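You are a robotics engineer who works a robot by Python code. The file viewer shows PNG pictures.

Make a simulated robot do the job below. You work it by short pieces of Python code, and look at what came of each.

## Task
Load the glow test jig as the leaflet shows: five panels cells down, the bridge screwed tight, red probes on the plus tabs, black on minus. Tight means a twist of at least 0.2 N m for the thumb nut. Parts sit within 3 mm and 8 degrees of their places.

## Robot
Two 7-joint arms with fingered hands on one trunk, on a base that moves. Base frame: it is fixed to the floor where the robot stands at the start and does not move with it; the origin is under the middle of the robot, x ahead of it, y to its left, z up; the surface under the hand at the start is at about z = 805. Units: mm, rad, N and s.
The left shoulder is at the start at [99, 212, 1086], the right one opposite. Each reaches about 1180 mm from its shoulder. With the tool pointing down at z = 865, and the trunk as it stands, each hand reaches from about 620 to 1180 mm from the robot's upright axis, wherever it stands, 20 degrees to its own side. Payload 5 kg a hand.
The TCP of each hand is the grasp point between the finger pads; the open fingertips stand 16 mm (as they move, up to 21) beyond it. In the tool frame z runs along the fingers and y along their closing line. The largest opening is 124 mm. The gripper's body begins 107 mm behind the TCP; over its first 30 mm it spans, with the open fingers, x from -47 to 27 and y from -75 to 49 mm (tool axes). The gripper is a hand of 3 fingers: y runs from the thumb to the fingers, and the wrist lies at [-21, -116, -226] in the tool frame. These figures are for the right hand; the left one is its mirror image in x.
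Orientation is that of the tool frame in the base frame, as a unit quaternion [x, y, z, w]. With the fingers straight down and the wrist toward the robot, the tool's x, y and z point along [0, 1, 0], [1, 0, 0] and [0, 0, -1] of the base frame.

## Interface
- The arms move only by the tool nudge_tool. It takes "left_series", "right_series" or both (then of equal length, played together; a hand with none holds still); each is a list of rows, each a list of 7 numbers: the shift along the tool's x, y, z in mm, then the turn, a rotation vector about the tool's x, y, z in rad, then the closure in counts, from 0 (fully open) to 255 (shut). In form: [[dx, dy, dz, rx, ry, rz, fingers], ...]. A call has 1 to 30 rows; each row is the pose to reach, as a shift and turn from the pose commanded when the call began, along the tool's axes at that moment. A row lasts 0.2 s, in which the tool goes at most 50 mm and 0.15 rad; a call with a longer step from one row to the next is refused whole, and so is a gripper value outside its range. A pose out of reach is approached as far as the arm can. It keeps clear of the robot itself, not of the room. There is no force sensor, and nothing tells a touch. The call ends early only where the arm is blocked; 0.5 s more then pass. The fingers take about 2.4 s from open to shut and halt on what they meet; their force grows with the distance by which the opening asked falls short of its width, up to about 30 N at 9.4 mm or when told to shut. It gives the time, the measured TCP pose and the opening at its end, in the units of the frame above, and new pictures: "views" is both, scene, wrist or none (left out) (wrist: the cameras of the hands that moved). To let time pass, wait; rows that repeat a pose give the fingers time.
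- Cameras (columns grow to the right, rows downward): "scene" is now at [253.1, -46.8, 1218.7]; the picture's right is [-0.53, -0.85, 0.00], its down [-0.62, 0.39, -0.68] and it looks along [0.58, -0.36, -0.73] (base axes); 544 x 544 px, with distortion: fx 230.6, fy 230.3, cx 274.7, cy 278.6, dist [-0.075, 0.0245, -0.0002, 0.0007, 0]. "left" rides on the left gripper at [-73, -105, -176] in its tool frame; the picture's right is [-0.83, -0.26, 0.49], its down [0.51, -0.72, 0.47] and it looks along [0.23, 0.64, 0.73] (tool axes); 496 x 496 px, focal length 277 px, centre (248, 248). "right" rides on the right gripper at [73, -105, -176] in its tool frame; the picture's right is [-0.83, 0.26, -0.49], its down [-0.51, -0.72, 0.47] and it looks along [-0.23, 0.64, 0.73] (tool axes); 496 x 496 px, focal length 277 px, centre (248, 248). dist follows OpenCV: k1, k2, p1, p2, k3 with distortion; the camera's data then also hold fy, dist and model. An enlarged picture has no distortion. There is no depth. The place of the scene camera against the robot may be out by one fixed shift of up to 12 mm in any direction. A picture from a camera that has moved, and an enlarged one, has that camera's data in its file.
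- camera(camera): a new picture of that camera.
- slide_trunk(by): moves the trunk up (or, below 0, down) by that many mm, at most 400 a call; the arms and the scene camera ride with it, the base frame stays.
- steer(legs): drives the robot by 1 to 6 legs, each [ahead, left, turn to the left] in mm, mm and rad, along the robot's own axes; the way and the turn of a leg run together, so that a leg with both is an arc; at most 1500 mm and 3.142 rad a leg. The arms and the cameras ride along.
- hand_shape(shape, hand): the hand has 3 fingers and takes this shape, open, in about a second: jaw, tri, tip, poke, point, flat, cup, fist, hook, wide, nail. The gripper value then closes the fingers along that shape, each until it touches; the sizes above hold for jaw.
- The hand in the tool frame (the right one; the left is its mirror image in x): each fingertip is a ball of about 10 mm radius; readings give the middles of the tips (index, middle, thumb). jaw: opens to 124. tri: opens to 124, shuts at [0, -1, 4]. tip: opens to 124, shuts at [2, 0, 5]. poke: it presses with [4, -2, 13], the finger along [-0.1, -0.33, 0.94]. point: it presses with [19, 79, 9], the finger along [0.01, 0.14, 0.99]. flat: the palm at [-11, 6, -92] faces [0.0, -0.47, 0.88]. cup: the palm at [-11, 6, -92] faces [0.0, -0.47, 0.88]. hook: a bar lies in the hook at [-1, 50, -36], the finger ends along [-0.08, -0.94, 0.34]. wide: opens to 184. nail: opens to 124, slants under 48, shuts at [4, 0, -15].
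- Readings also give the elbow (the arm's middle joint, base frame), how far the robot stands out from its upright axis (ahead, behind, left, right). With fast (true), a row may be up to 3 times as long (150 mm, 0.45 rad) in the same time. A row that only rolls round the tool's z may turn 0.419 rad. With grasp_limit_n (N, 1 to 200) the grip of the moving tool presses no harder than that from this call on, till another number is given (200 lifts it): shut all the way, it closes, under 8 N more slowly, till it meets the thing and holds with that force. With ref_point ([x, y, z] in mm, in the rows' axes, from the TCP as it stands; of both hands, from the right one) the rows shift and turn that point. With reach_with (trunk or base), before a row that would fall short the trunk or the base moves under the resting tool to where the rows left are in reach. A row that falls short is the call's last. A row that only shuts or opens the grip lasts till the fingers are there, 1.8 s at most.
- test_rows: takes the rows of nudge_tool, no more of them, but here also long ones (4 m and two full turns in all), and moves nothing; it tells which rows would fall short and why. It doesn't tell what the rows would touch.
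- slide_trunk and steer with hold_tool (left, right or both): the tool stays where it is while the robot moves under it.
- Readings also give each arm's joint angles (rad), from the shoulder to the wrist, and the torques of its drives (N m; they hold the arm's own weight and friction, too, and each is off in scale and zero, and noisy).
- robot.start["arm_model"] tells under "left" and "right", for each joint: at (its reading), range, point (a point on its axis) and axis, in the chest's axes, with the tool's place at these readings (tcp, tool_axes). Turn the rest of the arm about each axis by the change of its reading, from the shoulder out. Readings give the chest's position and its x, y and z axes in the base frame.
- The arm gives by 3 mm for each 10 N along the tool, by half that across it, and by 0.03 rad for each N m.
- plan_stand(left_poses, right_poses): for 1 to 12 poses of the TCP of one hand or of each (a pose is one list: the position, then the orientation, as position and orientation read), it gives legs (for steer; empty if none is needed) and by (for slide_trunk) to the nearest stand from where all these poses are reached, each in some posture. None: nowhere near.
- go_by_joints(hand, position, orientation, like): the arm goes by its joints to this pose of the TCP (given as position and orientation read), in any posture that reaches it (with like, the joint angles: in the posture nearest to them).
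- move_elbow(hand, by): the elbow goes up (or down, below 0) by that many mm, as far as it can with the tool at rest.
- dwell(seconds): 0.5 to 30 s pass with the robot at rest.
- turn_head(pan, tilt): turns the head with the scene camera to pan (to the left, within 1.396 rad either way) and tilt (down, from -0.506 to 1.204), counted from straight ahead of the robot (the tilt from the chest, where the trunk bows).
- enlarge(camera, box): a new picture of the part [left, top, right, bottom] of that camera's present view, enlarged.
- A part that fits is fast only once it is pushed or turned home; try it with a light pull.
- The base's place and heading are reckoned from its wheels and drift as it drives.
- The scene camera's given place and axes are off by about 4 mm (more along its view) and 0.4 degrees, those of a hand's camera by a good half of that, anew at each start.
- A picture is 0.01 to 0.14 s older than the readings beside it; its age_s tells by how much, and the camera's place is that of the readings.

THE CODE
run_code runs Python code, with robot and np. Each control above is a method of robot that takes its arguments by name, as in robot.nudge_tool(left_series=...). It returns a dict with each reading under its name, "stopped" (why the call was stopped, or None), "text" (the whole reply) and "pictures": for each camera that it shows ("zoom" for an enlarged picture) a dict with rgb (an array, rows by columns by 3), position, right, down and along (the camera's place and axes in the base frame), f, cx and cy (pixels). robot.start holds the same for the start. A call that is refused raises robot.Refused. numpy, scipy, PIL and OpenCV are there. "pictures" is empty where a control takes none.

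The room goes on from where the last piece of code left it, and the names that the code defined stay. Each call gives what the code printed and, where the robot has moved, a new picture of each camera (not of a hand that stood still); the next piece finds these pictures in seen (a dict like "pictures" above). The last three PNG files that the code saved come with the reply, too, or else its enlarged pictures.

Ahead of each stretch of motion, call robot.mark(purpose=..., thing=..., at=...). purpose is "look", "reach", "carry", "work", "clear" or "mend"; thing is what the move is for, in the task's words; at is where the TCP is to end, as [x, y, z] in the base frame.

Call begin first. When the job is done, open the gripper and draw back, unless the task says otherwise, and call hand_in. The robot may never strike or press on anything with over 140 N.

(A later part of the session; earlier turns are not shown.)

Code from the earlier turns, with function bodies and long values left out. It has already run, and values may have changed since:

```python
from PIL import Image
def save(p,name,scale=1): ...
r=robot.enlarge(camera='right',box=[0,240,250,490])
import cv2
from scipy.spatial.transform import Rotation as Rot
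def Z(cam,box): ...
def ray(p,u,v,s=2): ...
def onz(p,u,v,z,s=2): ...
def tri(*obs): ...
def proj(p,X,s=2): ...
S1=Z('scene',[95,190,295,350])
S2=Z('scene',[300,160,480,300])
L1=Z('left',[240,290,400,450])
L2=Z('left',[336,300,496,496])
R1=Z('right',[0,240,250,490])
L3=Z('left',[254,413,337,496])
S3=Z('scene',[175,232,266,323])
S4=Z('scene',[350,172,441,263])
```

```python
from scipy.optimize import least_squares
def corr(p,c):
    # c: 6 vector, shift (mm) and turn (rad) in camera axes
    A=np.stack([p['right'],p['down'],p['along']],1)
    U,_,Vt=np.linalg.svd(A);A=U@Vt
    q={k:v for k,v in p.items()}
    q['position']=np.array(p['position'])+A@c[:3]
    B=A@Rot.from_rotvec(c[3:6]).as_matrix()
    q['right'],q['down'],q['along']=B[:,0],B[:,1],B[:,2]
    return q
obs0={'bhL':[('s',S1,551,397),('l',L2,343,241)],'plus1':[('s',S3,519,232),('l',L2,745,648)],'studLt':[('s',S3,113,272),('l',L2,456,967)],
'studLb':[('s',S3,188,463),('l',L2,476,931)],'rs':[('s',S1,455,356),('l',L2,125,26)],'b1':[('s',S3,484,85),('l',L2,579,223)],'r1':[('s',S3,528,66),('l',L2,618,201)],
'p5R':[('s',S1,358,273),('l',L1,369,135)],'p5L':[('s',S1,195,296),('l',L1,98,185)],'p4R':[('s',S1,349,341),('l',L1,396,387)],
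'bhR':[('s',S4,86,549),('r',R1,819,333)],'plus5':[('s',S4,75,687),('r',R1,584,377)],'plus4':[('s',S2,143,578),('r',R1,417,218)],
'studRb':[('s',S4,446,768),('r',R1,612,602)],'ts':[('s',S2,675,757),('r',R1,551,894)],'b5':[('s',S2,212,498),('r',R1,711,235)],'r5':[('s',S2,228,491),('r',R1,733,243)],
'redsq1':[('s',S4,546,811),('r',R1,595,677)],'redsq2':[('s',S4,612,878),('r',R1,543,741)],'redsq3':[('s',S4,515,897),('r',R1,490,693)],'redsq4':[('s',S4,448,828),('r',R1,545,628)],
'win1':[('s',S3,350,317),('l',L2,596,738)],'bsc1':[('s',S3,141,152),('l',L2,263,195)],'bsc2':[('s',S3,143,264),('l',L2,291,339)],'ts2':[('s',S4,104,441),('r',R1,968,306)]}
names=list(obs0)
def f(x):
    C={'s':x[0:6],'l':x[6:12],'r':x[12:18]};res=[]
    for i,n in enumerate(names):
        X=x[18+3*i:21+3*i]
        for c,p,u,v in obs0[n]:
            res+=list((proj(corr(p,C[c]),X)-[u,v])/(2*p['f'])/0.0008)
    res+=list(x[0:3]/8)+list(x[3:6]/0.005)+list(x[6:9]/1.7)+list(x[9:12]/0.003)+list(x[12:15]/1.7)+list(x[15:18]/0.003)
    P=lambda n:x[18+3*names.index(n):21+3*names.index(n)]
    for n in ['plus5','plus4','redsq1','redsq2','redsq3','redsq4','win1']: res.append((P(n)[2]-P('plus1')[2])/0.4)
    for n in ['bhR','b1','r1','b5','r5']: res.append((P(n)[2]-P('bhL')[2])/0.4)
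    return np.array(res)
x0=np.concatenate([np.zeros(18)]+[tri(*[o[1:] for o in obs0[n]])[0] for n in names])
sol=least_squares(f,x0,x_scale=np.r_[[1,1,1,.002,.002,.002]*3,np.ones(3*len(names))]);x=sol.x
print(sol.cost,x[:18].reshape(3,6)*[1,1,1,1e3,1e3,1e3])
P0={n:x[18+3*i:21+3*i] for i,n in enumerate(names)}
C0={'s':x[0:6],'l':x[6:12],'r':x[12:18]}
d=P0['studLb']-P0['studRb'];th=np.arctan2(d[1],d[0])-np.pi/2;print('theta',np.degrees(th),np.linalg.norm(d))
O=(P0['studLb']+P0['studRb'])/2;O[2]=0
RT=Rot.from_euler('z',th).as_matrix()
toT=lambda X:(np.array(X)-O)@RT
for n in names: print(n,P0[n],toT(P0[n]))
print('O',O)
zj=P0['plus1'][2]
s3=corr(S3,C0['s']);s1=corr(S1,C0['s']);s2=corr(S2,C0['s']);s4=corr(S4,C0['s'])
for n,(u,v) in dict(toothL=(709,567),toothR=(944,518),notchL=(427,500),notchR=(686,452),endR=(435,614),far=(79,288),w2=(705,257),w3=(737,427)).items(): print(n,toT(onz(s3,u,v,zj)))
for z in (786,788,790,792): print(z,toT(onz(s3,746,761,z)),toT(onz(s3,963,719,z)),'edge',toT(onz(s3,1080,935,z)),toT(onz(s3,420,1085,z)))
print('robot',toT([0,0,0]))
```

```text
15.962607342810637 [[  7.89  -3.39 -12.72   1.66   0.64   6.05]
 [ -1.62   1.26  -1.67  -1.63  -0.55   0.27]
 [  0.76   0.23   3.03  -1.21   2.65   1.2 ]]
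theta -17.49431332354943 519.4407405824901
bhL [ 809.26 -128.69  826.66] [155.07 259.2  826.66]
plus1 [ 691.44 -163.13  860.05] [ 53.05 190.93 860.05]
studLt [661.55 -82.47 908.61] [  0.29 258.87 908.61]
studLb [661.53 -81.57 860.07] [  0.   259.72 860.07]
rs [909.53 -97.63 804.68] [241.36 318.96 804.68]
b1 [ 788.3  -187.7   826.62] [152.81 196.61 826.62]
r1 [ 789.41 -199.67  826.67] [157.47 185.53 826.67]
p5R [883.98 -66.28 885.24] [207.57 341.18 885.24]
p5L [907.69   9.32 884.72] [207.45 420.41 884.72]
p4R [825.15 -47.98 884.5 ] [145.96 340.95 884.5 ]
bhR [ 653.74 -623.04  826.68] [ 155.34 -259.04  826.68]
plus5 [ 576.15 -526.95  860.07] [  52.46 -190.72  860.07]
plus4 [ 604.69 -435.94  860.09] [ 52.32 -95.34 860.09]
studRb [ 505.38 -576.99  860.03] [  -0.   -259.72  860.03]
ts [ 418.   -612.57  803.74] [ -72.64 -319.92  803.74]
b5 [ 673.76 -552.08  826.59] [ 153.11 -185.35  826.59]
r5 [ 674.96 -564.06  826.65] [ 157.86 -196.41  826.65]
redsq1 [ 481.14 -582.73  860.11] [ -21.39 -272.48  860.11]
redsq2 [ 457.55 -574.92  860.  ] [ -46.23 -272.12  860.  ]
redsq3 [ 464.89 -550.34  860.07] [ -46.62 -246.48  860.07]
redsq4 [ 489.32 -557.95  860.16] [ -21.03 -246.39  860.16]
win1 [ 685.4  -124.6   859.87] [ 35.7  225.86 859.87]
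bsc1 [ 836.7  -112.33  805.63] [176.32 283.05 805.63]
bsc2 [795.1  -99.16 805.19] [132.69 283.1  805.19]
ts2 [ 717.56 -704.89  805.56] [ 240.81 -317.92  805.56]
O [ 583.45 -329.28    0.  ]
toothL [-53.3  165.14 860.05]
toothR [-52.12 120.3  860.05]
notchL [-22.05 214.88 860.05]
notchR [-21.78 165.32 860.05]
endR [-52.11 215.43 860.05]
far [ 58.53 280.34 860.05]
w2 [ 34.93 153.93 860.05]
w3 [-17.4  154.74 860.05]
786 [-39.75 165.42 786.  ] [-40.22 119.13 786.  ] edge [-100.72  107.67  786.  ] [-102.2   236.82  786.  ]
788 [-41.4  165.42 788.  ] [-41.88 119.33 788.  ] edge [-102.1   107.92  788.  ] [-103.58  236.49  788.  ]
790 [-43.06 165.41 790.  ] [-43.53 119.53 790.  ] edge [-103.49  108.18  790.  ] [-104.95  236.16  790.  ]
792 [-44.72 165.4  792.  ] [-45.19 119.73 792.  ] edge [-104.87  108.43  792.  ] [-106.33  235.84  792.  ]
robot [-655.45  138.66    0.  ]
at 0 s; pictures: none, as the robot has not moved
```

```python
import time
AM=robot.start['arm_model']
last=robot.start
def fk(h,q,full=False):
    m=AM[h];R=np.eye(3);t=np.zeros(3);pts=[];axs=[]
    for i in range(7):
        a=np.array(m['axis'][i]);a=a/np.linalg.norm(a);p=np.array(m['point'][i])
        pts.append(R@p+t);axs.append(R@a)
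        Ri=Rot.from_rotvec(a*(q[i]-m['at'][i])).as_matrix()
        t=R@(p-Ri@p)+t;R=R@Ri
    P=R@np.array(m['tcp'])+t;A=R@np.array(m['tool_axes']).T
    return (P,A,np.array(pts),np.array(axs)) if full else (P,A)
def ik(h,P,A,q0,it=60):
    q=np.array(q0,float);rg=np.array(AM[h]['range']);mid=rg.mean(1);hw=(rg[:,1]-rg[:,0])/2
    for k in range(it):
        p,a,pts,axs=fk(h,q,True)
        e=np.r_[(P-p)/300,Rot.from_matrix(A@a.T).as_rotvec()]
        J=np.vstack([np.cross(axs,p-pts).T/300,axs.T])
        Ji=J.T@np.linalg.inv(J@J.T+1e-4*np.eye(6))
        g=-((q-mid)/hw)**5/hw*0.3
        dq=Ji@e+(np.eye(7)-Ji@J)@g*(k<it-8)
        dq*=min(1,0.3/np.abs(dq).max());q=np.clip(q+dq,rg[:,0],rg[:,1])
    p,a,pts,axs=fk(h,q,True)
    return q,np.linalg.norm(P-p)+300*Rot.from_matrix(A@a.T).magnitude(),np.minimum(q-rg[:,0],rg[:,1]-q).min(),pts
Adown=np.array([[0,1,0],[1,0,0],[0,0,-1.]]).T
def Adn(yaw=0,pitch=0):
    # pitch: fingers swing from straight down toward ahead
    return Rot.from_euler('z',yaw,degrees=True).as_matrix()@Rot.from_euler('y',-pitch,degrees=True).as_matrix()@Adown
cp=np.array(last['chest position']);cA=np.array(last['chest axes']).T
def evalp(h,PT,A,stand,q0=None,dz=0):
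    P=np.array(PT,float)-[stand[0],stand[1],dz]
    q,e,m,pts=ik(h,cA.T@(P-cp),cA.T@A,last[h+'_joint angles'] if q0 is None else q0)
    el=cA@pts[3]+cp+[stand[0],stand[1],dz]
    return q,round(e,1),round(m,2),el.round()
for stand in [(-720,0),(-800,0)]:
    print(stand)
    for nm,h,PT,A in [('pick1','left',(-40,381,884),Adn()),('pick5','left',(207,381,884),Adn()),('pl1','left',(-38,191,862),Adn(0,80)),('pl3','left',(-38,0,862),Adn(0,80)),('pl5','left',(-38,-191,862),Adn(0,80)),
      ('brL','left',(155,200,822),Adn()),('brR','right',(155,-200,822),Adn()),('studL','right',(0,260,900),Adn(30)),('studR','right',(0,-260,900),Adn()),('red5','right',(200,-460,880),Adn())]:
        print(nm,*evalp(h,PT,A,stand))
```

```text
(-720, 0)
pick1 [ 1.43  1.3  -0.64  2.15  1.07 -1.33  0.75] 0.0 0.36 [-495.  668. 1005.]
pick5 [ 1.8   0.85 -0.88  1.45  0.98 -1.32  0.44] 0.0 0.69 [-303.  555.  976.]
pl1 [ 0.98  0.98 -0.98  2.27 -1.3  -1.16  1.82] 0.0 0.24 [-503.  594.  820.]
pl3 [ 1.11  0.56 -1.17  2.18 -1.33 -1.24  1.48] 0.0 0.34 [-414.  438.  717.]
pl5 [ 1.17  0.15 -1.26  1.91 -1.4  -1.3   1.36] 0.0 0.56 [-367.  251.  681.]
brL [ 1.77  0.75 -1.05  1.7   0.81 -1.37  0.82] 0.0 0.63 [-276.  517.  949.]
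brR [-0.65  2.38  1.07  1.7   1.13 -0.9   1.16] 0.0 0.19 [-263. -519. 1177.]
studL [-0.8   2.57  1.5   1.83  1.09 -1.22  1.22] 364.6 0.0 [-203. -442. 1141.]
studR [-0.25  2.12  0.83  2.13  1.17 -0.97  1.22] 0.0 0.39 [-395. -606. 1241.]
red5 [-0.49  2.2   0.89  1.38  1.61 -0.73  0.47] 0.0 0.37 [-337. -582. 1199.]
(-800, 0)
pick1 [ 1.61  1.16 -0.79  1.95  1.04 -1.35  0.66] 0.0 0.56 [-509.  641.  988.]
pick5 [ 1.87  0.68 -0.86  1.14  0.93 -1.28  0.28] 0.0 0.73 [-324.  491.  984.]
pl1 [ 1.05  0.89 -0.92  2.11 -1.25 -1.04  1.84] 0.0 0.4 [-548.  565.  799.]
pl3 [ 1.21  0.53 -1.14  2.02 -1.26 -1.18  1.57] 0.0 0.49 [-453.  426.  735.]
pl5 [ 1.29  0.15 -1.25  1.76 -1.31 -1.27  1.46] 0.0 0.56 [-398.  251.  716.]
brL [ 1.81  0.62 -1.01  1.44  0.8  -1.32  0.67] 0.0 0.69 [-317.  465.  947.]
brR [-0.74  2.48  1.16  1.44  1.23 -0.87  0.98] 0.0 0.08 [-306. -478. 1153.]
studL [-0.82  2.57  1.5   1.66  1.13 -1.15  1.07] 403.5 0.0 [-282. -442. 1134.]
studR [-0.39  2.21  0.94  1.91  1.23 -0.94  1.11] 0.0 0.36 [-427. -579. 1230.]
red5 [-0.66  2.35  1.07  1.06  1.73 -0.78  0.27] 0.0 0.22 [-352. -531. 1167.]
at 0 s; pictures: none, as the robot has not moved
```

```python
tgt=O+RT@np.array([-735,40,0.]);cur=np.array(last['robot x, y, heading'])
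dth=th-cur[2];dxy=Rot.from_euler('z',-cur[2]).as_matrix()[:2,:2]@(tgt[:2]-cur[:2])
V=np.array([[np.sin(dth)/dth,-(1-np.cos(dth))/dth],[(1-np.cos(dth))/dth,np.sin(dth)/dth]])
leg=np.linalg.solve(V,dxy);print(tgt,leg,dth)
robot.mark(purpose='reach',thing='panels',at=list(O+RT@np.array([68,-41,1120.])))
last=robot.steer(legs=[[float(leg[0]),float(leg[1]),float(dth)]])
last=robot.turn_head(pan=0.0,tilt=0.2)
print(last['text'])
```

```text
[-105.53  -70.18    0.  ] [-94.54 -87.71] -0.3063333678714496
time: 3.4
left_position: [633.5, -393.4, 1119.7]
left_orientation: [0.808, 0.589, 0.0, 0.0]
left_finger_gap: 123.5
left_shape: jaw
left_fingertips: [[-9.1, 71.3, 4.2], [15.9, 70.9, 5.0], [-0.2, -71.9, 2.1]]
left_joint angles: [2.087, 0.15, -0.824, 1.583, 0.726, -2.011, 0.932]
left_joint torques: [44.06, -0.03, 14.83, -1.41, -0.89, 0.97, -0.22]
left_elbow: [514.4, -3.8, 1053.8]
right_position: [230.0, -764.9, 1170.7]
right_orientation: [0.809, 0.588, 0.0, 0.0]
right_finger_gap: 123.7
right_shape: jaw
right_fingertips: [[9.1, 71.0, 4.1], [-15.8, 72.6, 4.7], [-0.4, -72.5, 1.6]]
right_joint angles: [0.728, 1.506, 0.712, 1.95, 1.58, -1.742, 0.34]
right_joint torques: [15.65, 34.4, 11.36, -2.0, 0.09, 1.0, -0.02]
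right_elbow: [-199.0, -766.9, 1081.0]
trunk travel left (down, up): [-275.0, 288.0]
robot x, y, heading: [-110.5, -68.7, -0.313]
stands out: [900.0, 297.0, 343.0, 766.0]
chest position: [-29.5, -95.6, 1097.8]
chest axes: [[0.7685, -0.2476, -0.59], [0.3067, 0.9518, 0.0], [0.5616, -0.181, 0.8074]]
head pan, tilt: [0.002, 0.202]
at 3 s; pictures: scene, right, left
```

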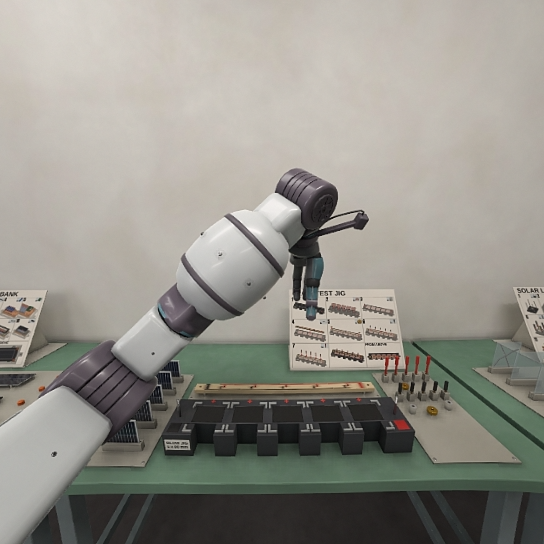

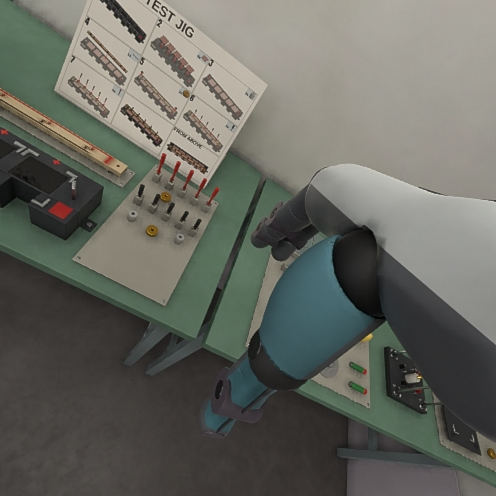

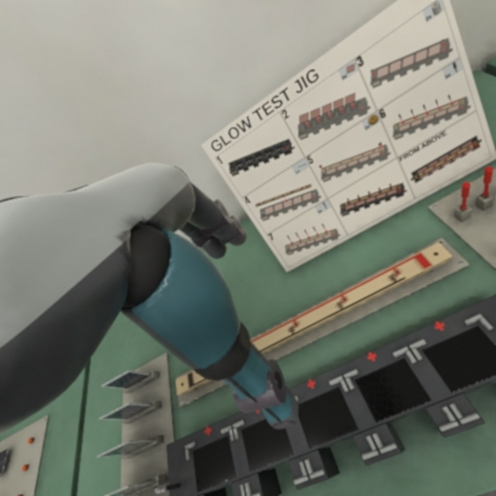

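```python
last=robot.turn_head(pan=0.0,tilt=0.6)
sc=last['pictures']['scene'];print({k:v for k,v in sc.items() if k!='rgb'})
def boxat(cam,X,w):
    p=robot.camera(camera=cam)['pictures'][cam];N=p['rgb'].shape[0]
    c=proj(p,X,1);l=int(np.clip(round(c[0]-w/2),0,N-w));t=int(np.clip(round(c[1]-w/2),0,N-w))
    return [l,t,l+w,t+w]
def ZA(cam,X,w): return Z(cam,boxat(cam,X,w))
frT=lambda X:O+RT@np.array(X,float)
A1=ZA('scene',frT([30,190,850]),110);A2=ZA('scene',frT([30,0,850]),110);A3=ZA('scene',frT([30,-190,850]),110)
save(A1,'a.png',2);save(A2,'b.png',2);save(A3,'c.png',2)
```

```text
{'position': array([ 156.6, -155.9, 1239.5]), 'right': array([-0.31, -0.95,  0.  ]), 'down': array([-0.54,  0.17, -0.82]), 'along': array([ 0.79, -0.25, -0.57]), 'f': 230.6, 'cx': 274.7, 'cy': 278.6, 'fy': 230.3, 'dist': array([-0.07,  0.02, -0.  ,  0.  ,  0.  ]), 'model': 'radial', 'age_s': 0.047}
at 5 s; pictures: scene, a.png, b.png, c.png
```

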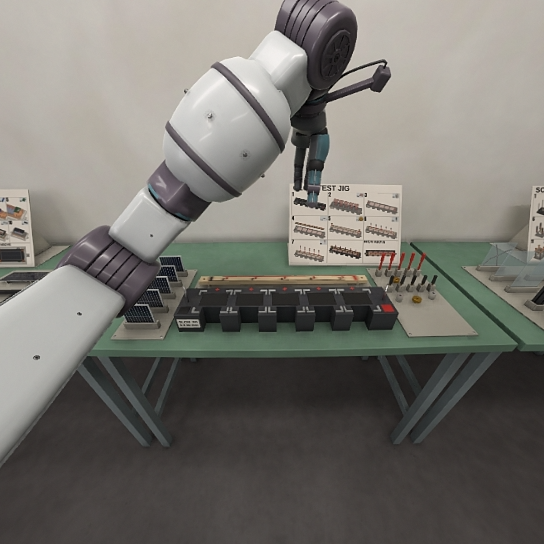

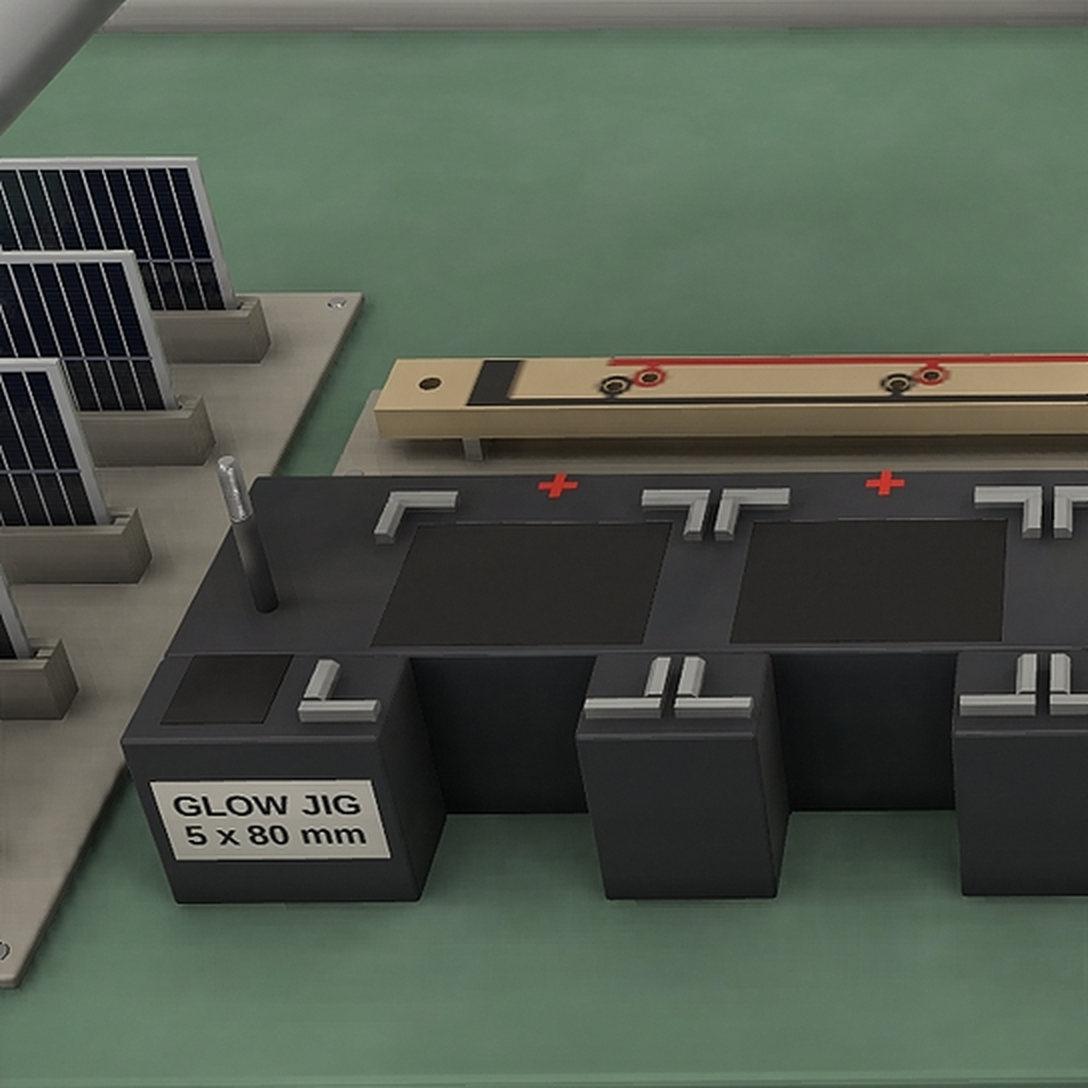

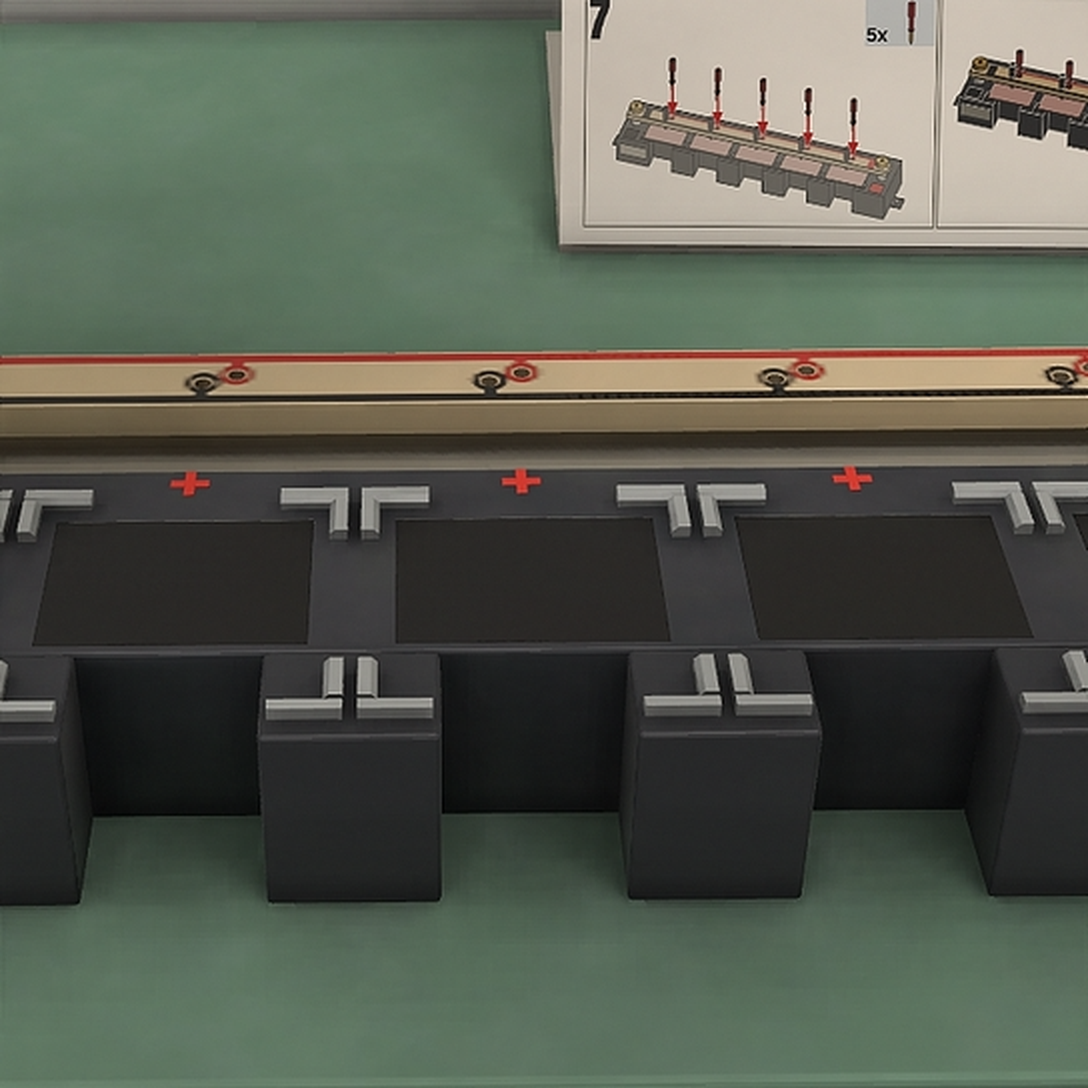

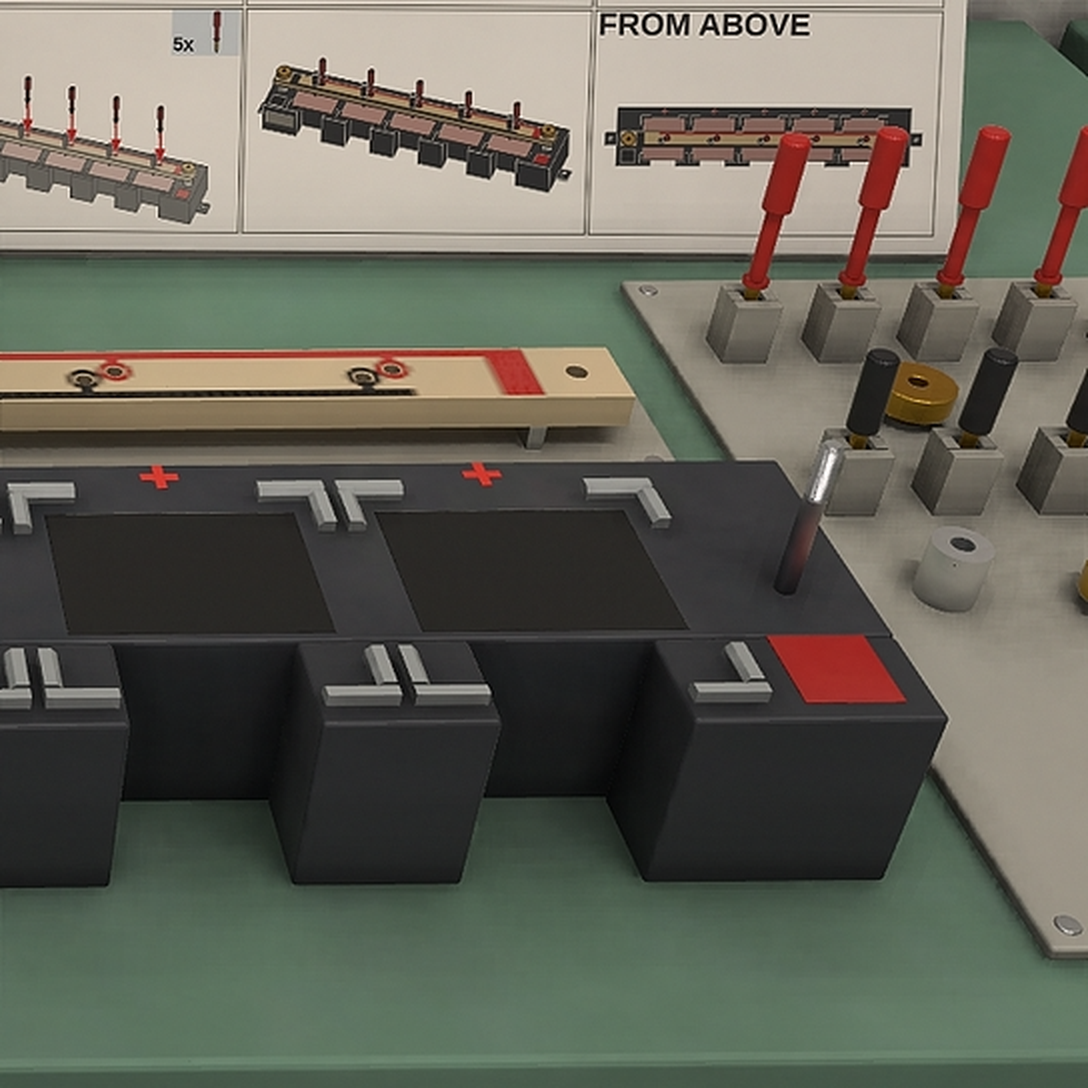

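```python
from scipy import ndimage as ndi
def warp(p,X0,e1,e2,h1,h2,res):
    a=np.arange(-h1,h1+1e-6,res);b=np.arange(-h2,h2+1e-6,res)
    G=np.array(X0)[None,None]+a[None,:,None]*np.array(e1)+b[:,None,None]*np.array(e2)
    uv=proj(p,G.reshape(-1,3),1).reshape(len(b),len(a),2)-0.5
    im=cv2.remap(p['rgb'],uv[...,0].astype(np.float32),uv[...,1].astype(np.float32),cv2.INTER_CUBIC,borderValue=0)
    N=p['rgb'].shape[0];ok=(uv.min(-1)>0)&(uv.max(-1)<N-1)
    return im,G,ok
def ortho(p,X0,h,res=0.1): return warp(p,X0,-RT[:,1],-RT[:,0],h,h,res)
def findlm(p,pc,X,kind,h=16):
    im,G,ok=ortho(pc,X,h);f=im.astype(float);r,g,b=f[...,0],f[...,1],f[...,2]
    if kind in('plus','sq'):
        s=r-(g+b)/2;s=s-np.median(s[[0,-1]]) if kind=='plus' else s
        m=s>0.5*np.percentile(s,99.5)
        if s.max()<40: return None
        lo,hi=(25,75) if kind=='plus' else (550,750)
    else:
        s=ndi.gaussian_filter(r,1.0);hi_=np.percentile(s,70)
        m=s<0.66*hi_;lo,hi=(20,45) if kind=='bh' else (7,22)
    lab,n=ndi.label(m);best=None
    for i in range(1,n+1):
        mm=lab==i;ar=mm.sum()*0.01
        if lo<ar<hi and ok[ndi.binary_dilation(mm,iterations=3)].all() and not(mm[0].any() or mm[-1].any() or mm[:,0].any() or mm[:,-1].any()):
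            c=G[mm].mean(0);dd=np.linalg.norm(c-X)
            if kind in('bh','h'):
                ev=np.linalg.eigvalsh(np.cov(G[mm][:,:2].T))
                if ev[0]/ev[1]<0.55: continue
            if best is None or dd<best[1]: best=(c,dd,ar)
    if best is None: return None
    return proj(pc,best[0]),best[0],best[2]
zb=826.6
LM={}
for i in range(5):
    LM[f'plus{i+1}']=(frT([52.5,191-95.5*i,zj]),'plus');LM[f'b{i+1}']=(frT([153,196.6-95.5*i,zb]),'h');LM[f'r{i+1}']=(frT([157.6,185.5-95.5*i,zb]),'h')
LM['bhL']=(frT([155.2,259.2,zb]),'bh');LM['bhR']=(frT([155.2,-259.2,zb]),'bh');LM['sq']=(frT([-33.8,-259.4,zj]),'sq')
def collect(cam,names_,C,tol=5,verbose=True):
    p0=robot.camera(camera=cam)['pictures'][cam];N=p0['rgb'].shape[0];w=91 if cam=='scene' else 83;out=[]
    for n in names_:
        X,kind=LM[n];pc0=corr(p0,C)
        if (X-pc0['position'])@pc0['along']<50: continue
        c=proj(pc0,X,1)
        if c.min()<6 or c.max()>N-6: continue
        l=int(np.clip(round(c[0]-w/2),0,N-w));t=int(np.clip(round(c[1]-w/2),0,N-w))
        p=Z(cam,[l,t,l+w,t+w]);r=findlm(p,corr(p,C),X,kind,h=24 if kind=='sq' else 12+tol)
        if r is None or np.linalg.norm(r[1]-X)>tol: continue
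        if verbose: print(cam,n,(r[1]-X)@RT,round(r[2],1))
        out.append((n,{k:v for k,v in p.items() if k!='rgb'},r[0]))
    return out
V1={c:collect(c,list(LM),C0[c[0]],tol=9) for c in('scene','left','right')}
Image.new('RGB',(8,8)).save('a.png')
```

```text
scene plus1 [-2.39 -3.26 -0.  ] 59.7
scene r1 [-2.66 -3.17  0.  ] 20.1
scene plus2 [-2.39 -2.78 -0.  ] 57.4
scene r2 [-3.17 -3.    0.  ] 19.9
scene plus3 [-2.55 -2.51 -0.  ] 58.1
scene r3 [-3.24 -2.58  0.  ] 20.4
scene plus4 [-2.68 -2.02 -0.  ] 59.0
scene r4 [-3.44 -2.26  0.  ] 18.2
scene plus5 [-3.03 -1.66 -0.  ] 58.0
scene r5 [-3.57 -1.83  0.  ] 20.0
scene bhL [-2.77 -3.43  0.  ] 40.4
scene bhR [-3.81 -1.63  0.  ] 39.8
scene sq [-2.71 -1.39  0.  ] 684.6
left plus1 [ 0.21 -0.67 -0.  ] 63.9
left plus3 [ 0.39 -0.07 -0.  ] 62.3
left b3 [-0.37 -0.13  0.  ] 21.2
left r3 [-0.12 -0.06  0.  ] 20.9
left plus4 [ 0.48  0.2  -0.  ] 62.3
left b4 [-0.25  0.12  0.  ] 21.6
left r4 [-0.02  0.22  0.  ] 21.0
left plus5 [ 0.58  0.42 -0.  ] 61.8
left r5 [0.1  0.44 0.  ] 21.4
left bhL [-0.42 -0.8   0.  ] 37.6
left bhR [0.14 0.47 0.  ] 38.5
right r4 [-0.69 -0.73  0.  ] 21.9
right plus5 [-0.25 -0.03 -0.  ] 62.1
right r5 [-0.71 -0.26  0.  ] 21.8
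right bhR [-0.7  -0.13  0.  ] 39.4
right sq [-0.06  0.48  0.  ] 685.0
at 5 s; pictures: a.png
```

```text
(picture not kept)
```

```python
from scipy.sparse import lil_matrix
strip=lambda p:{k:v for k,v in p.items() if k!='rgb'}
VIEWS=[]  # each: dict(cam, epoch, obs=[(name,pic,uv,sig)])
for c,cam in (('s','scene'),('l','left'),('r','right')):
    VIEWS.append(dict(cam=cam,ep=0,head=0,obs=[(n,strip(p),np.array([u,v],float),0.0007) for n in obs0 for cc,p,u,v in obs0[n] if cc==c]))
    VIEWS.append(dict(cam=cam,ep=1,head=-0.313,obs=[(n,p,uv,0.0003) for n,p,uv in V1[cam]]))
PT={n:P0[n].copy() for n in P0}
for n in LM: PT[n]=LM[n][0].copy()
LEVEL=[['plus1','plus2','plus3','plus4','plus5','sq','redsq1','redsq2','redsq3','redsq4','win1'],['bhL','bhR']+[f'{k}{i}' for k in 'br' for i in range(1,6)]]
CAL={'scene':C0['s'].copy()*0,'left':C0['l'].copy(),'right':C0['r'].copy(),'shift':np.zeros(3)}
def cc(p,cam,head=-0.313,cal=None,noise=None):
    cal=cal or CAL
    q=corr(p,cal[cam] if noise is None else cal[cam]+noise)
    if cam=='scene': q['position']=q['position']+Rot.from_euler('z',head).apply(cal['shift'])
    return q
def BA(verbose=True):
    global CAL,PT,BAres
    nm=sorted({o[0] for v in VIEWS for o in v['obs']});nv=len(VIEWS);ip=24+6*nv;idx={n:ip+3*i for i,n in enumerate(nm)}
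    def unpack(x): return {'scene':x[0:6],'left':x[6:12],'right':x[12:18],'shift':x[18:21]}
    def f(x):
        cal=unpack(x);res=[]
        Rd=Rot.from_euler('z',x[23]).as_matrix()
        for k,v in enumerate(VIEWS):
            nz=x[24+6*k:30+6*k];q=cc(v['obs'][0][1],v['cam'],v['head'],cal,nz)
            X=np.array([x[idx[o[0]]:idx[o[0]]+3] for o in v['obs']])
            if v['ep']==0: X=X@Rd.T+[x[21],x[22],0]
            X=X-q['position'];z=X@q['along'];xy=np.stack([X@q['right']/z,X@q['down']/z],1)
            m=np.array([[(o[2][0]/2-o[1]['cx'])/o[1]['f'],(o[2][1]/2-o[1]['cy'])/o[1]['f']] for o in v['obs']])
            res.append(((xy-m)/np.array([o[3] for o in v['obs']])[:,None]).ravel())
            res.append(nz/np.array([.45,.45,.45,.001,.001,.001]))
        res+=[x[0:3]/[2.5,2.5,4],x[3:6]/0.005,x[6:9]/[1.5,1.5,2.5],x[9:12]/0.003,x[12:15]/[1.5,1.5,2.5],x[15:18]/0.003,x[18:21]/6,x[21:23]/3,x[23:24]/0.005]
        for L in LEVEL:
            zz=np.array([x[idx[n]+2] for n in L if n in idx]);res.append((zz-zz.mean())/0.15)
        return np.concatenate(res)
    x0=np.concatenate([CAL['scene'],CAL['left'],CAL['right'],CAL['shift'],np.zeros(3+6*nv)]+[PT[n] for n in nm])
    xs=np.r_[[1,1,1,.002,.002,.002]*3,1,1,1,1,1,.002,[1,1,1,.002,.002,.002]*nv,np.ones(3*len(nm))]
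    x=x0.copy()
    for it in range(3):
        r=f(x);J=np.stack([(f(x+np.eye(len(x))[i]*xs[i]*1e-3)-r)/1e-3 for i in range(len(x))],1)
        w=1/np.sqrt(np.maximum(1,np.abs(r)/3)) if it else np.ones(len(r))
        H=(J*w[:,None]).T@(J*w[:,None])+1e-6*np.eye(len(x));x=x-np.linalg.solve(H,(J*w[:,None]**2).T@r)*xs
    sd=np.sqrt(np.diag(np.linalg.inv(H)))*xs;r=f(x)
    CAL={k:v.copy() for k,v in unpack(x).items()}
    for n in nm: PT[n]=x[idx[n]:idx[n]+3].copy()
    for k,v in enumerate(VIEWS): v['nz']=x[24+6*k:30+6*k].copy()
    if verbose:
        print('chi2',round(r@r,1),'dof',len(r)-len(x),'max',np.abs(r).max().round(1))
        for i,k in enumerate(['scene','left','right']): print(k,CAL[k]*[1,1,1,1e3,1e3,1e3],'sd',sd[6*i:6*i+6]*[1,1,1,1e3,1e3,1e3])
        print('shift',CAL['shift'],'drift',x[21:24]*[1,1,1e3],'sd plus3',sd[idx['plus3']:idx['plus3']+3])
def reframe():
    global O,RT,th,zj,zb
    P=np.array([PT[f'plus{i}'] for i in range(1,6)]);d=np.polyfit(np.arange(5),P,1)[0]
    th=np.arctan2(-d[1],-d[0])-np.pi/2;RT=Rot.from_euler('z',th).as_matrix()
    O=P.mean(0)-RT@[52.5,0,0];zj=O[2];O[2]=0;zb=PT['bhL'][2]
    for n in LM: LM[n]=(PT[n].copy(),LM[n][1])
    print('theta',np.degrees(th).round(3),'O',O,'zj',zj.round(2),'zb',zb.round(2),'pitch',np.linalg.norm(d).round(2))
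t0=time.time();BA();reframe();print(time.time()-t0)
for n in ['studLb','studLt','studRb','bhL','bhR','b3','r3','p5R','p5L','p4R','sq']: print(n,toT(PT[n]))
def gridimg(p,XT,h1,h2,res,e1=None,e2=None,step=5,lab=10):
    # picture rectified on a plane through XT (bench axes); default: level plane, ahead is up
    e1=np.array([0,-1,0.]) if e1 is None else np.array(e1,float);e2=np.array([-1,0,0.]) if e2 is None else np.array(e2,float)
    im,G,ok=warp(p,frT(XT),RT@e1,RT@e2,h1,h2,res);im=np.ascontiguousarray(im);ov=im.copy();XT=np.array(XT,float)
    for ax,(e,h) in enumerate(((e1,h1),(e2,h2))):
        k=np.argmax(np.abs(e));s=e[k];c=XT[k]
        for val in np.arange(np.ceil((c-h)/step)*step,c+h,step):
            px=int(round(((val-c)*s+h)/res))
            col=(0,255,255) if val%lab==0 else (0,140,160)
            if ax==0: cv2.line(ov,(px,0),(px,im.shape[0]),col,1)
            else: cv2.line(ov,(0,px),(im.shape[1],px),col,1)
            if val%lab==0: 
                for I in (im,ov): cv2.putText(I,str(int(val)),(px+2,12) if ax==0 else (2,px-2),cv2.FONT_HERSHEY_SIMPLEX,0.4,(255,255,0),1)
    return cv2.addWeighted(im,0.7,ov,0.3,0)
def show(im,name): Image.fromarray(im).save(name)
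show(gridimg(cc(R1,'right'),[0,-191,zj],55,55,0.11),'a.png')
A4=ZA('scene',frT([60,380,850]),110);save(A4,'b.png',2)
```

```text
chi2 43.9 dof 81 max 2.3
scene [ 3.39  0.29 -2.58  2.59  0.81  5.05] sd [1.65 2.02 2.29 1.99 1.84 1.43]
left [-0.97  1.44 -1.91 -0.4  -0.78  0.88] sd [1.32 1.21 1.94 2.09 1.83 1.84]
right [ 0.94 -0.03  5.02  0.53  0.72  2.17] sd [1.29 1.31 1.71 1.86 1.97 1.75]
shift [-3.23 -2.51  8.75] drift [ 0.4  -0.02  1.63] sd plus3 [2.38 1.58 2.92]
theta -17.516 O [ 583.46 -329.96    0.  ] zj 861.27 zb 828.07 pitch 94.98
0.6483633518218994
studLb [ -0.19 258.49 861.44]
studLt [  0.04 257.66 909.7 ]
studRb [   0.08 -258.52  861.22]
bhL [154.34 257.74 828.07]
bhR [ 154.4  -257.94  828.08]
b3 [151.96   5.43 828.07]
r3 [156.79  -5.55 828.07]
p5R [206.99 339.48 886.02]
p5L [207.09 418.5  885.38]
p4R [145.48 339.28 885.38]
sq [ -33.42 -257.97  861.3 ]
at 5 s; pictures: a.png, b.png
```

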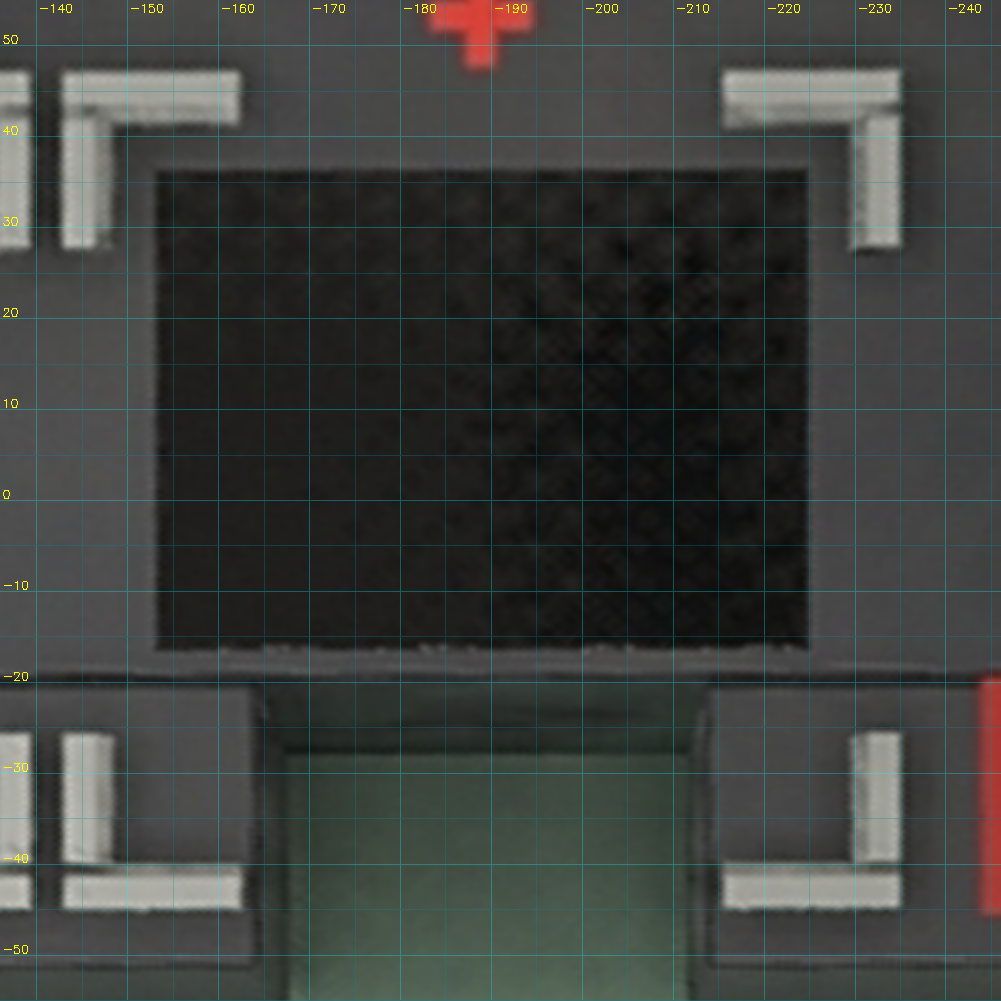

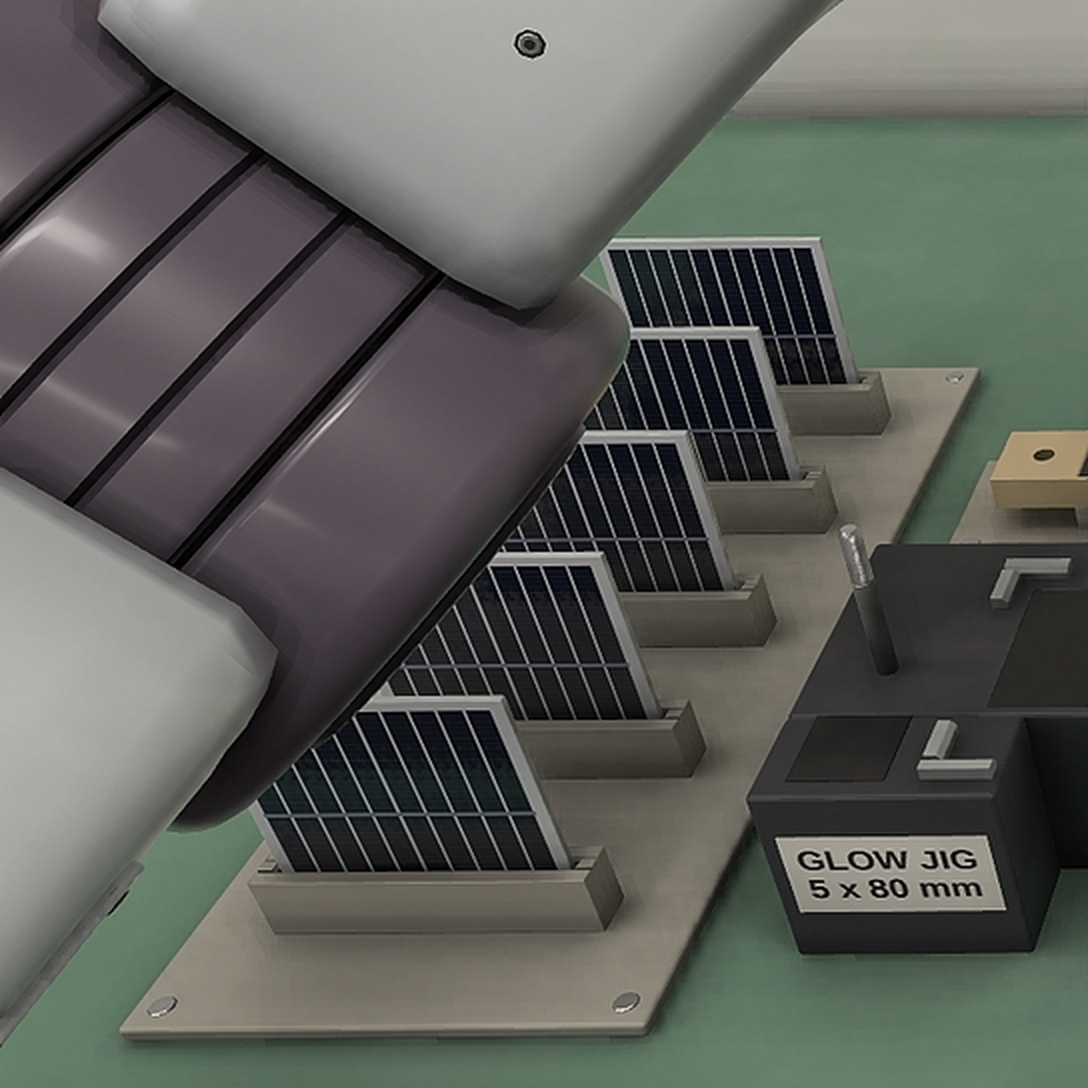

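```python
a4=cc(A4,'scene')
for u,v in [(503,697),(603,553),(690,431),(759,328),(820,238)]: print(toT(onz(a4,u,v,885.7)))
def meas(h,r=None):
    r=r or last
    return np.array(r[h+'_position'],float),Rot.from_quat(r[h+'_orientation']).as_matrix()
cmd={h:list(meas(h))+[0.] for h in('left','right')}
def poseT(PT_,A,g=None): return (frT(PT_),RT@A,g)
def cmdT(h): return toT(cmd[h][0]),RT.T@cmd[h][1]
def measT(h):
    p,A=meas(h);return toT(p),RT.T@A
def plan(h,wps,v=40,w=0.12,blend=25,n=None,acc=2.0,start=None):
    # wps: (P,A,g) in the base frame; returns evenly flowing poses, corners rounded
    s0=start or cmd[h];Ps=[s0[0]];As=[s0[1]];Gs=[s0[2]];vs=[]
    for wp in wps:
        Ps.append(np.array(wp[0],float));As.append(wp[1]);Gs.append(Gs[-1] if wp[2] is None else wp[2]);vs.append(wp[3] if len(wp)>3 else v)
    T=[0.]
    for i in range(1,len(Ps)):
        T.append(T[-1]+max(np.linalg.norm(Ps[i]-Ps[i-1])/vs[i-1],Rot.from_matrix(As[i-1].T@As[i]).magnitude()/w,abs(Gs[i]-Gs[i-1])/22,0.05))
    T=np.array(T);Q=np.array([Rot.from_matrix(a).as_quat() for a in As])
    from scipy.spatial.transform import Slerp
    sl=Slerp(T,Rot.from_quat(Q));acc=min(acc,T[-1])
    N=n or int(np.ceil(T[-1]+acc));out=[]
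    k=(T[-1]+acc)/N
    for j in range(1,N+1):
        t=np.clip(j*k-np.linspace(0,acc,21),0,T[-1])
        P=np.array([np.interp(t,T,np.array(Ps)[:,c]).mean() for c in range(3)])
        out.append((P,sl(t).mean().as_matrix(),float(np.interp(t,T,Gs).mean())))
    return out
def torows(h,poses):
    P0_,A0,_=cmd[h]
    return [[float(a) for a in np.r_[A0.T@(P-P0_),Rot.from_matrix(A0.T@A).as_rotvec(),np.clip(round(g),0,255)]] for P,A,g in poses]
def report(h):
    p,A=measT(h);pc,Ac=cmdT(h)
    print(h,'at',p,'err',p-pc,'rot err mrad',Rot.from_matrix(A@Ac.T).as_rotvec()*1e3,'gap',last[h+'_finger_gap'],'g',round(cmd[h][2]),'q',np.array(last[h+'_joint angles']))
def run(quiet=False,**kw):
    global last
    seq={h:kw.pop(h) for h in('left','right') if h in kw};N=max(len(s) for s in seq.values())
    for h in seq: seq[h]=list(seq[h])+[seq[h][-1]]*(N-len(seq[h]))
    for i in range(0,N,30):
        last=robot.nudge_tool(**{h+'_series':torows(h,s[i:i+30]) for h,s in seq.items()},**kw)
        for h,s in seq.items(): cmd[h]=list(s[min(i+30,N)-1])
        if last['stopped']:
            print('STOPPED',last['stopped']);print(last['text'][:600])
            for h in seq: report(h);cmd[h]=list(meas(h))+[cmd[h][2]]
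            return False
    if not quiet:
        for h in seq: report(h)
    return True
def test(**seq):
    r=robot.test_rows(**{h+'_series':torows(h,s[:30]) for h,s in seq.items()});print(r['text'][:700]);return r
ps=plan('left',[poseT([-40,379,945],Adn(),165)])
print(len(ps));test(left=ps)
robot.mark(purpose='reach',thing='first panel',at=list(frT([-40,379,882])))
run(left=ps);print(last['left_fingertips'],last['chest position'])
```

```text
[-40.24 340.16 885.7 ]
[ 21.76 340.   885.7 ]
[ 84.01 339.14 885.7 ]
[145.45 339.76 885.7 ]
[207.46 340.14 885.7 ]
14
every row is in reach
left fingertips at the last pose, as now bent (base frame): [[724.0, 13.0, 941.0], [732.0, 37.0, 940.0], [591.0, 65.0, 943.0]]
left at [-39.96 378.27 944.4 ] err [ 0.04 -0.73 -0.6 ] rot err mrad [ 1.61 -1.18 -0.87] gap 45.9 g 165 q [ 1.86  1.26 -0.99  2.13  1.15 -1.41  0.82]
[[-8.2, 30.1, 5.2], [15.3, 31.9, 5.0], [-0.3, -34.8, 4.2]] [-27.5, -96.9, 1098.6]
at 8 s; pictures: scene, left
```

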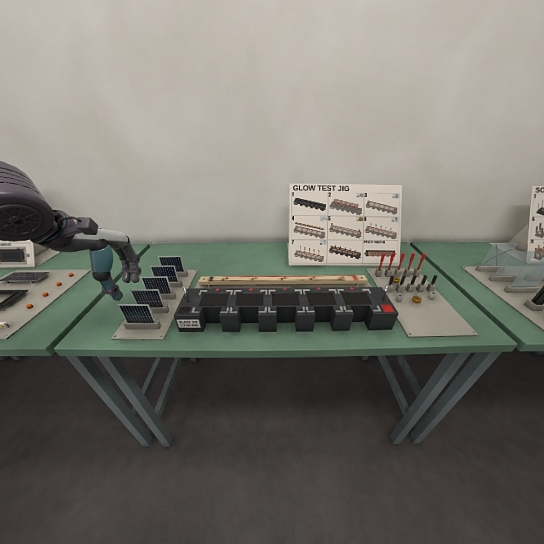

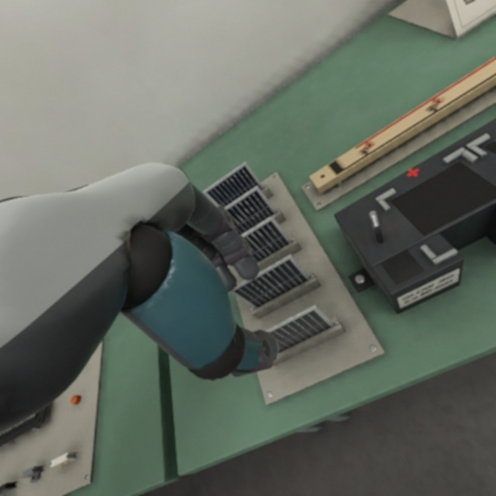

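```python
def addview(cam,names_=None,tol=5,extra=[],verbose=True):
    p0=robot.camera(camera=cam)['pictures'][cam];N=p0['rgb'].shape[0];w=91 if cam=='scene' else 83;out=[];pc0=cc(p0,cam)
    for n in (list(LM) if names_ is None else names_):
        X,kind=LM[n]
        if (X-pc0['position'])@pc0['along']<50: continue
        c=proj(pc0,X,1)
        if c.min()<6 or c.max()>N-6: continue
        l=int(np.clip(round(c[0]-w/2),0,N-w));t=int(np.clip(round(c[1]-w/2),0,N-w))
        p=Z(cam,[l,t,l+w,t+w]);r=findlm(p,cc(p,cam),X,kind,h=24 if kind=='sq' else 12+tol)
        if r is None or np.linalg.norm(r[1]-X)>tol: continue
        if verbose: print(cam,n,(r[1]-X)@RT,round(r[2],1))
        out.append((n,strip(p),r[0],0.0003 if kind!='h' else 0.0005))
    VIEWS.append(dict(cam=cam,ep=1,head=-0.313,obs=out+extra))
addview('left');addview('scene',verbose=False);BA();reframe()
B1=ZA('scene',frT([-60,380,970]),130);save(B1,'a.png',2)
B2=ZA('left',frT([-40,370,885]),130);save(B2,'b.png',2)
B3=ZA('left',frT([0,240,860]),150);save(B3,'c.png',2)
```

```text
left plus1 [ 1.17 -0.22 -0.  ] 62.2
left r1 [ 0.95 -0.19 -0.  ] 21.0
left r2 [ 0.82 -0.   -0.  ] 21.3
left bhL [ 1.12 -0.16 -0.  ] 38.0
chi2 47.3 dof 115 max 2.3
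scene [ 3.6   0.36 -2.48  2.83  1.79  5.74] sd [1.58 1.99 2.19 1.76 1.46 1.08]
left [-0.65  1.48 -2.21  0.93 -0.31  1.33] sd [1.18 1.19 1.71 1.48 1.6  1.42]
right [ 0.82 -0.28  4.89 -0.12  1.34  2.81] sd [1.22 1.17 1.7  1.76 1.82 1.54]
shift [-2.48 -2.31  8.93] drift [0.21 0.25 1.91] sd plus3 [1.57 1.25 1.7 ]
theta -17.595 O [ 583.54 -330.57    0.  ] zj 861.8 zb 828.6 pitch 94.89
at 8 s; pictures: a.png, b.png, c.png
```

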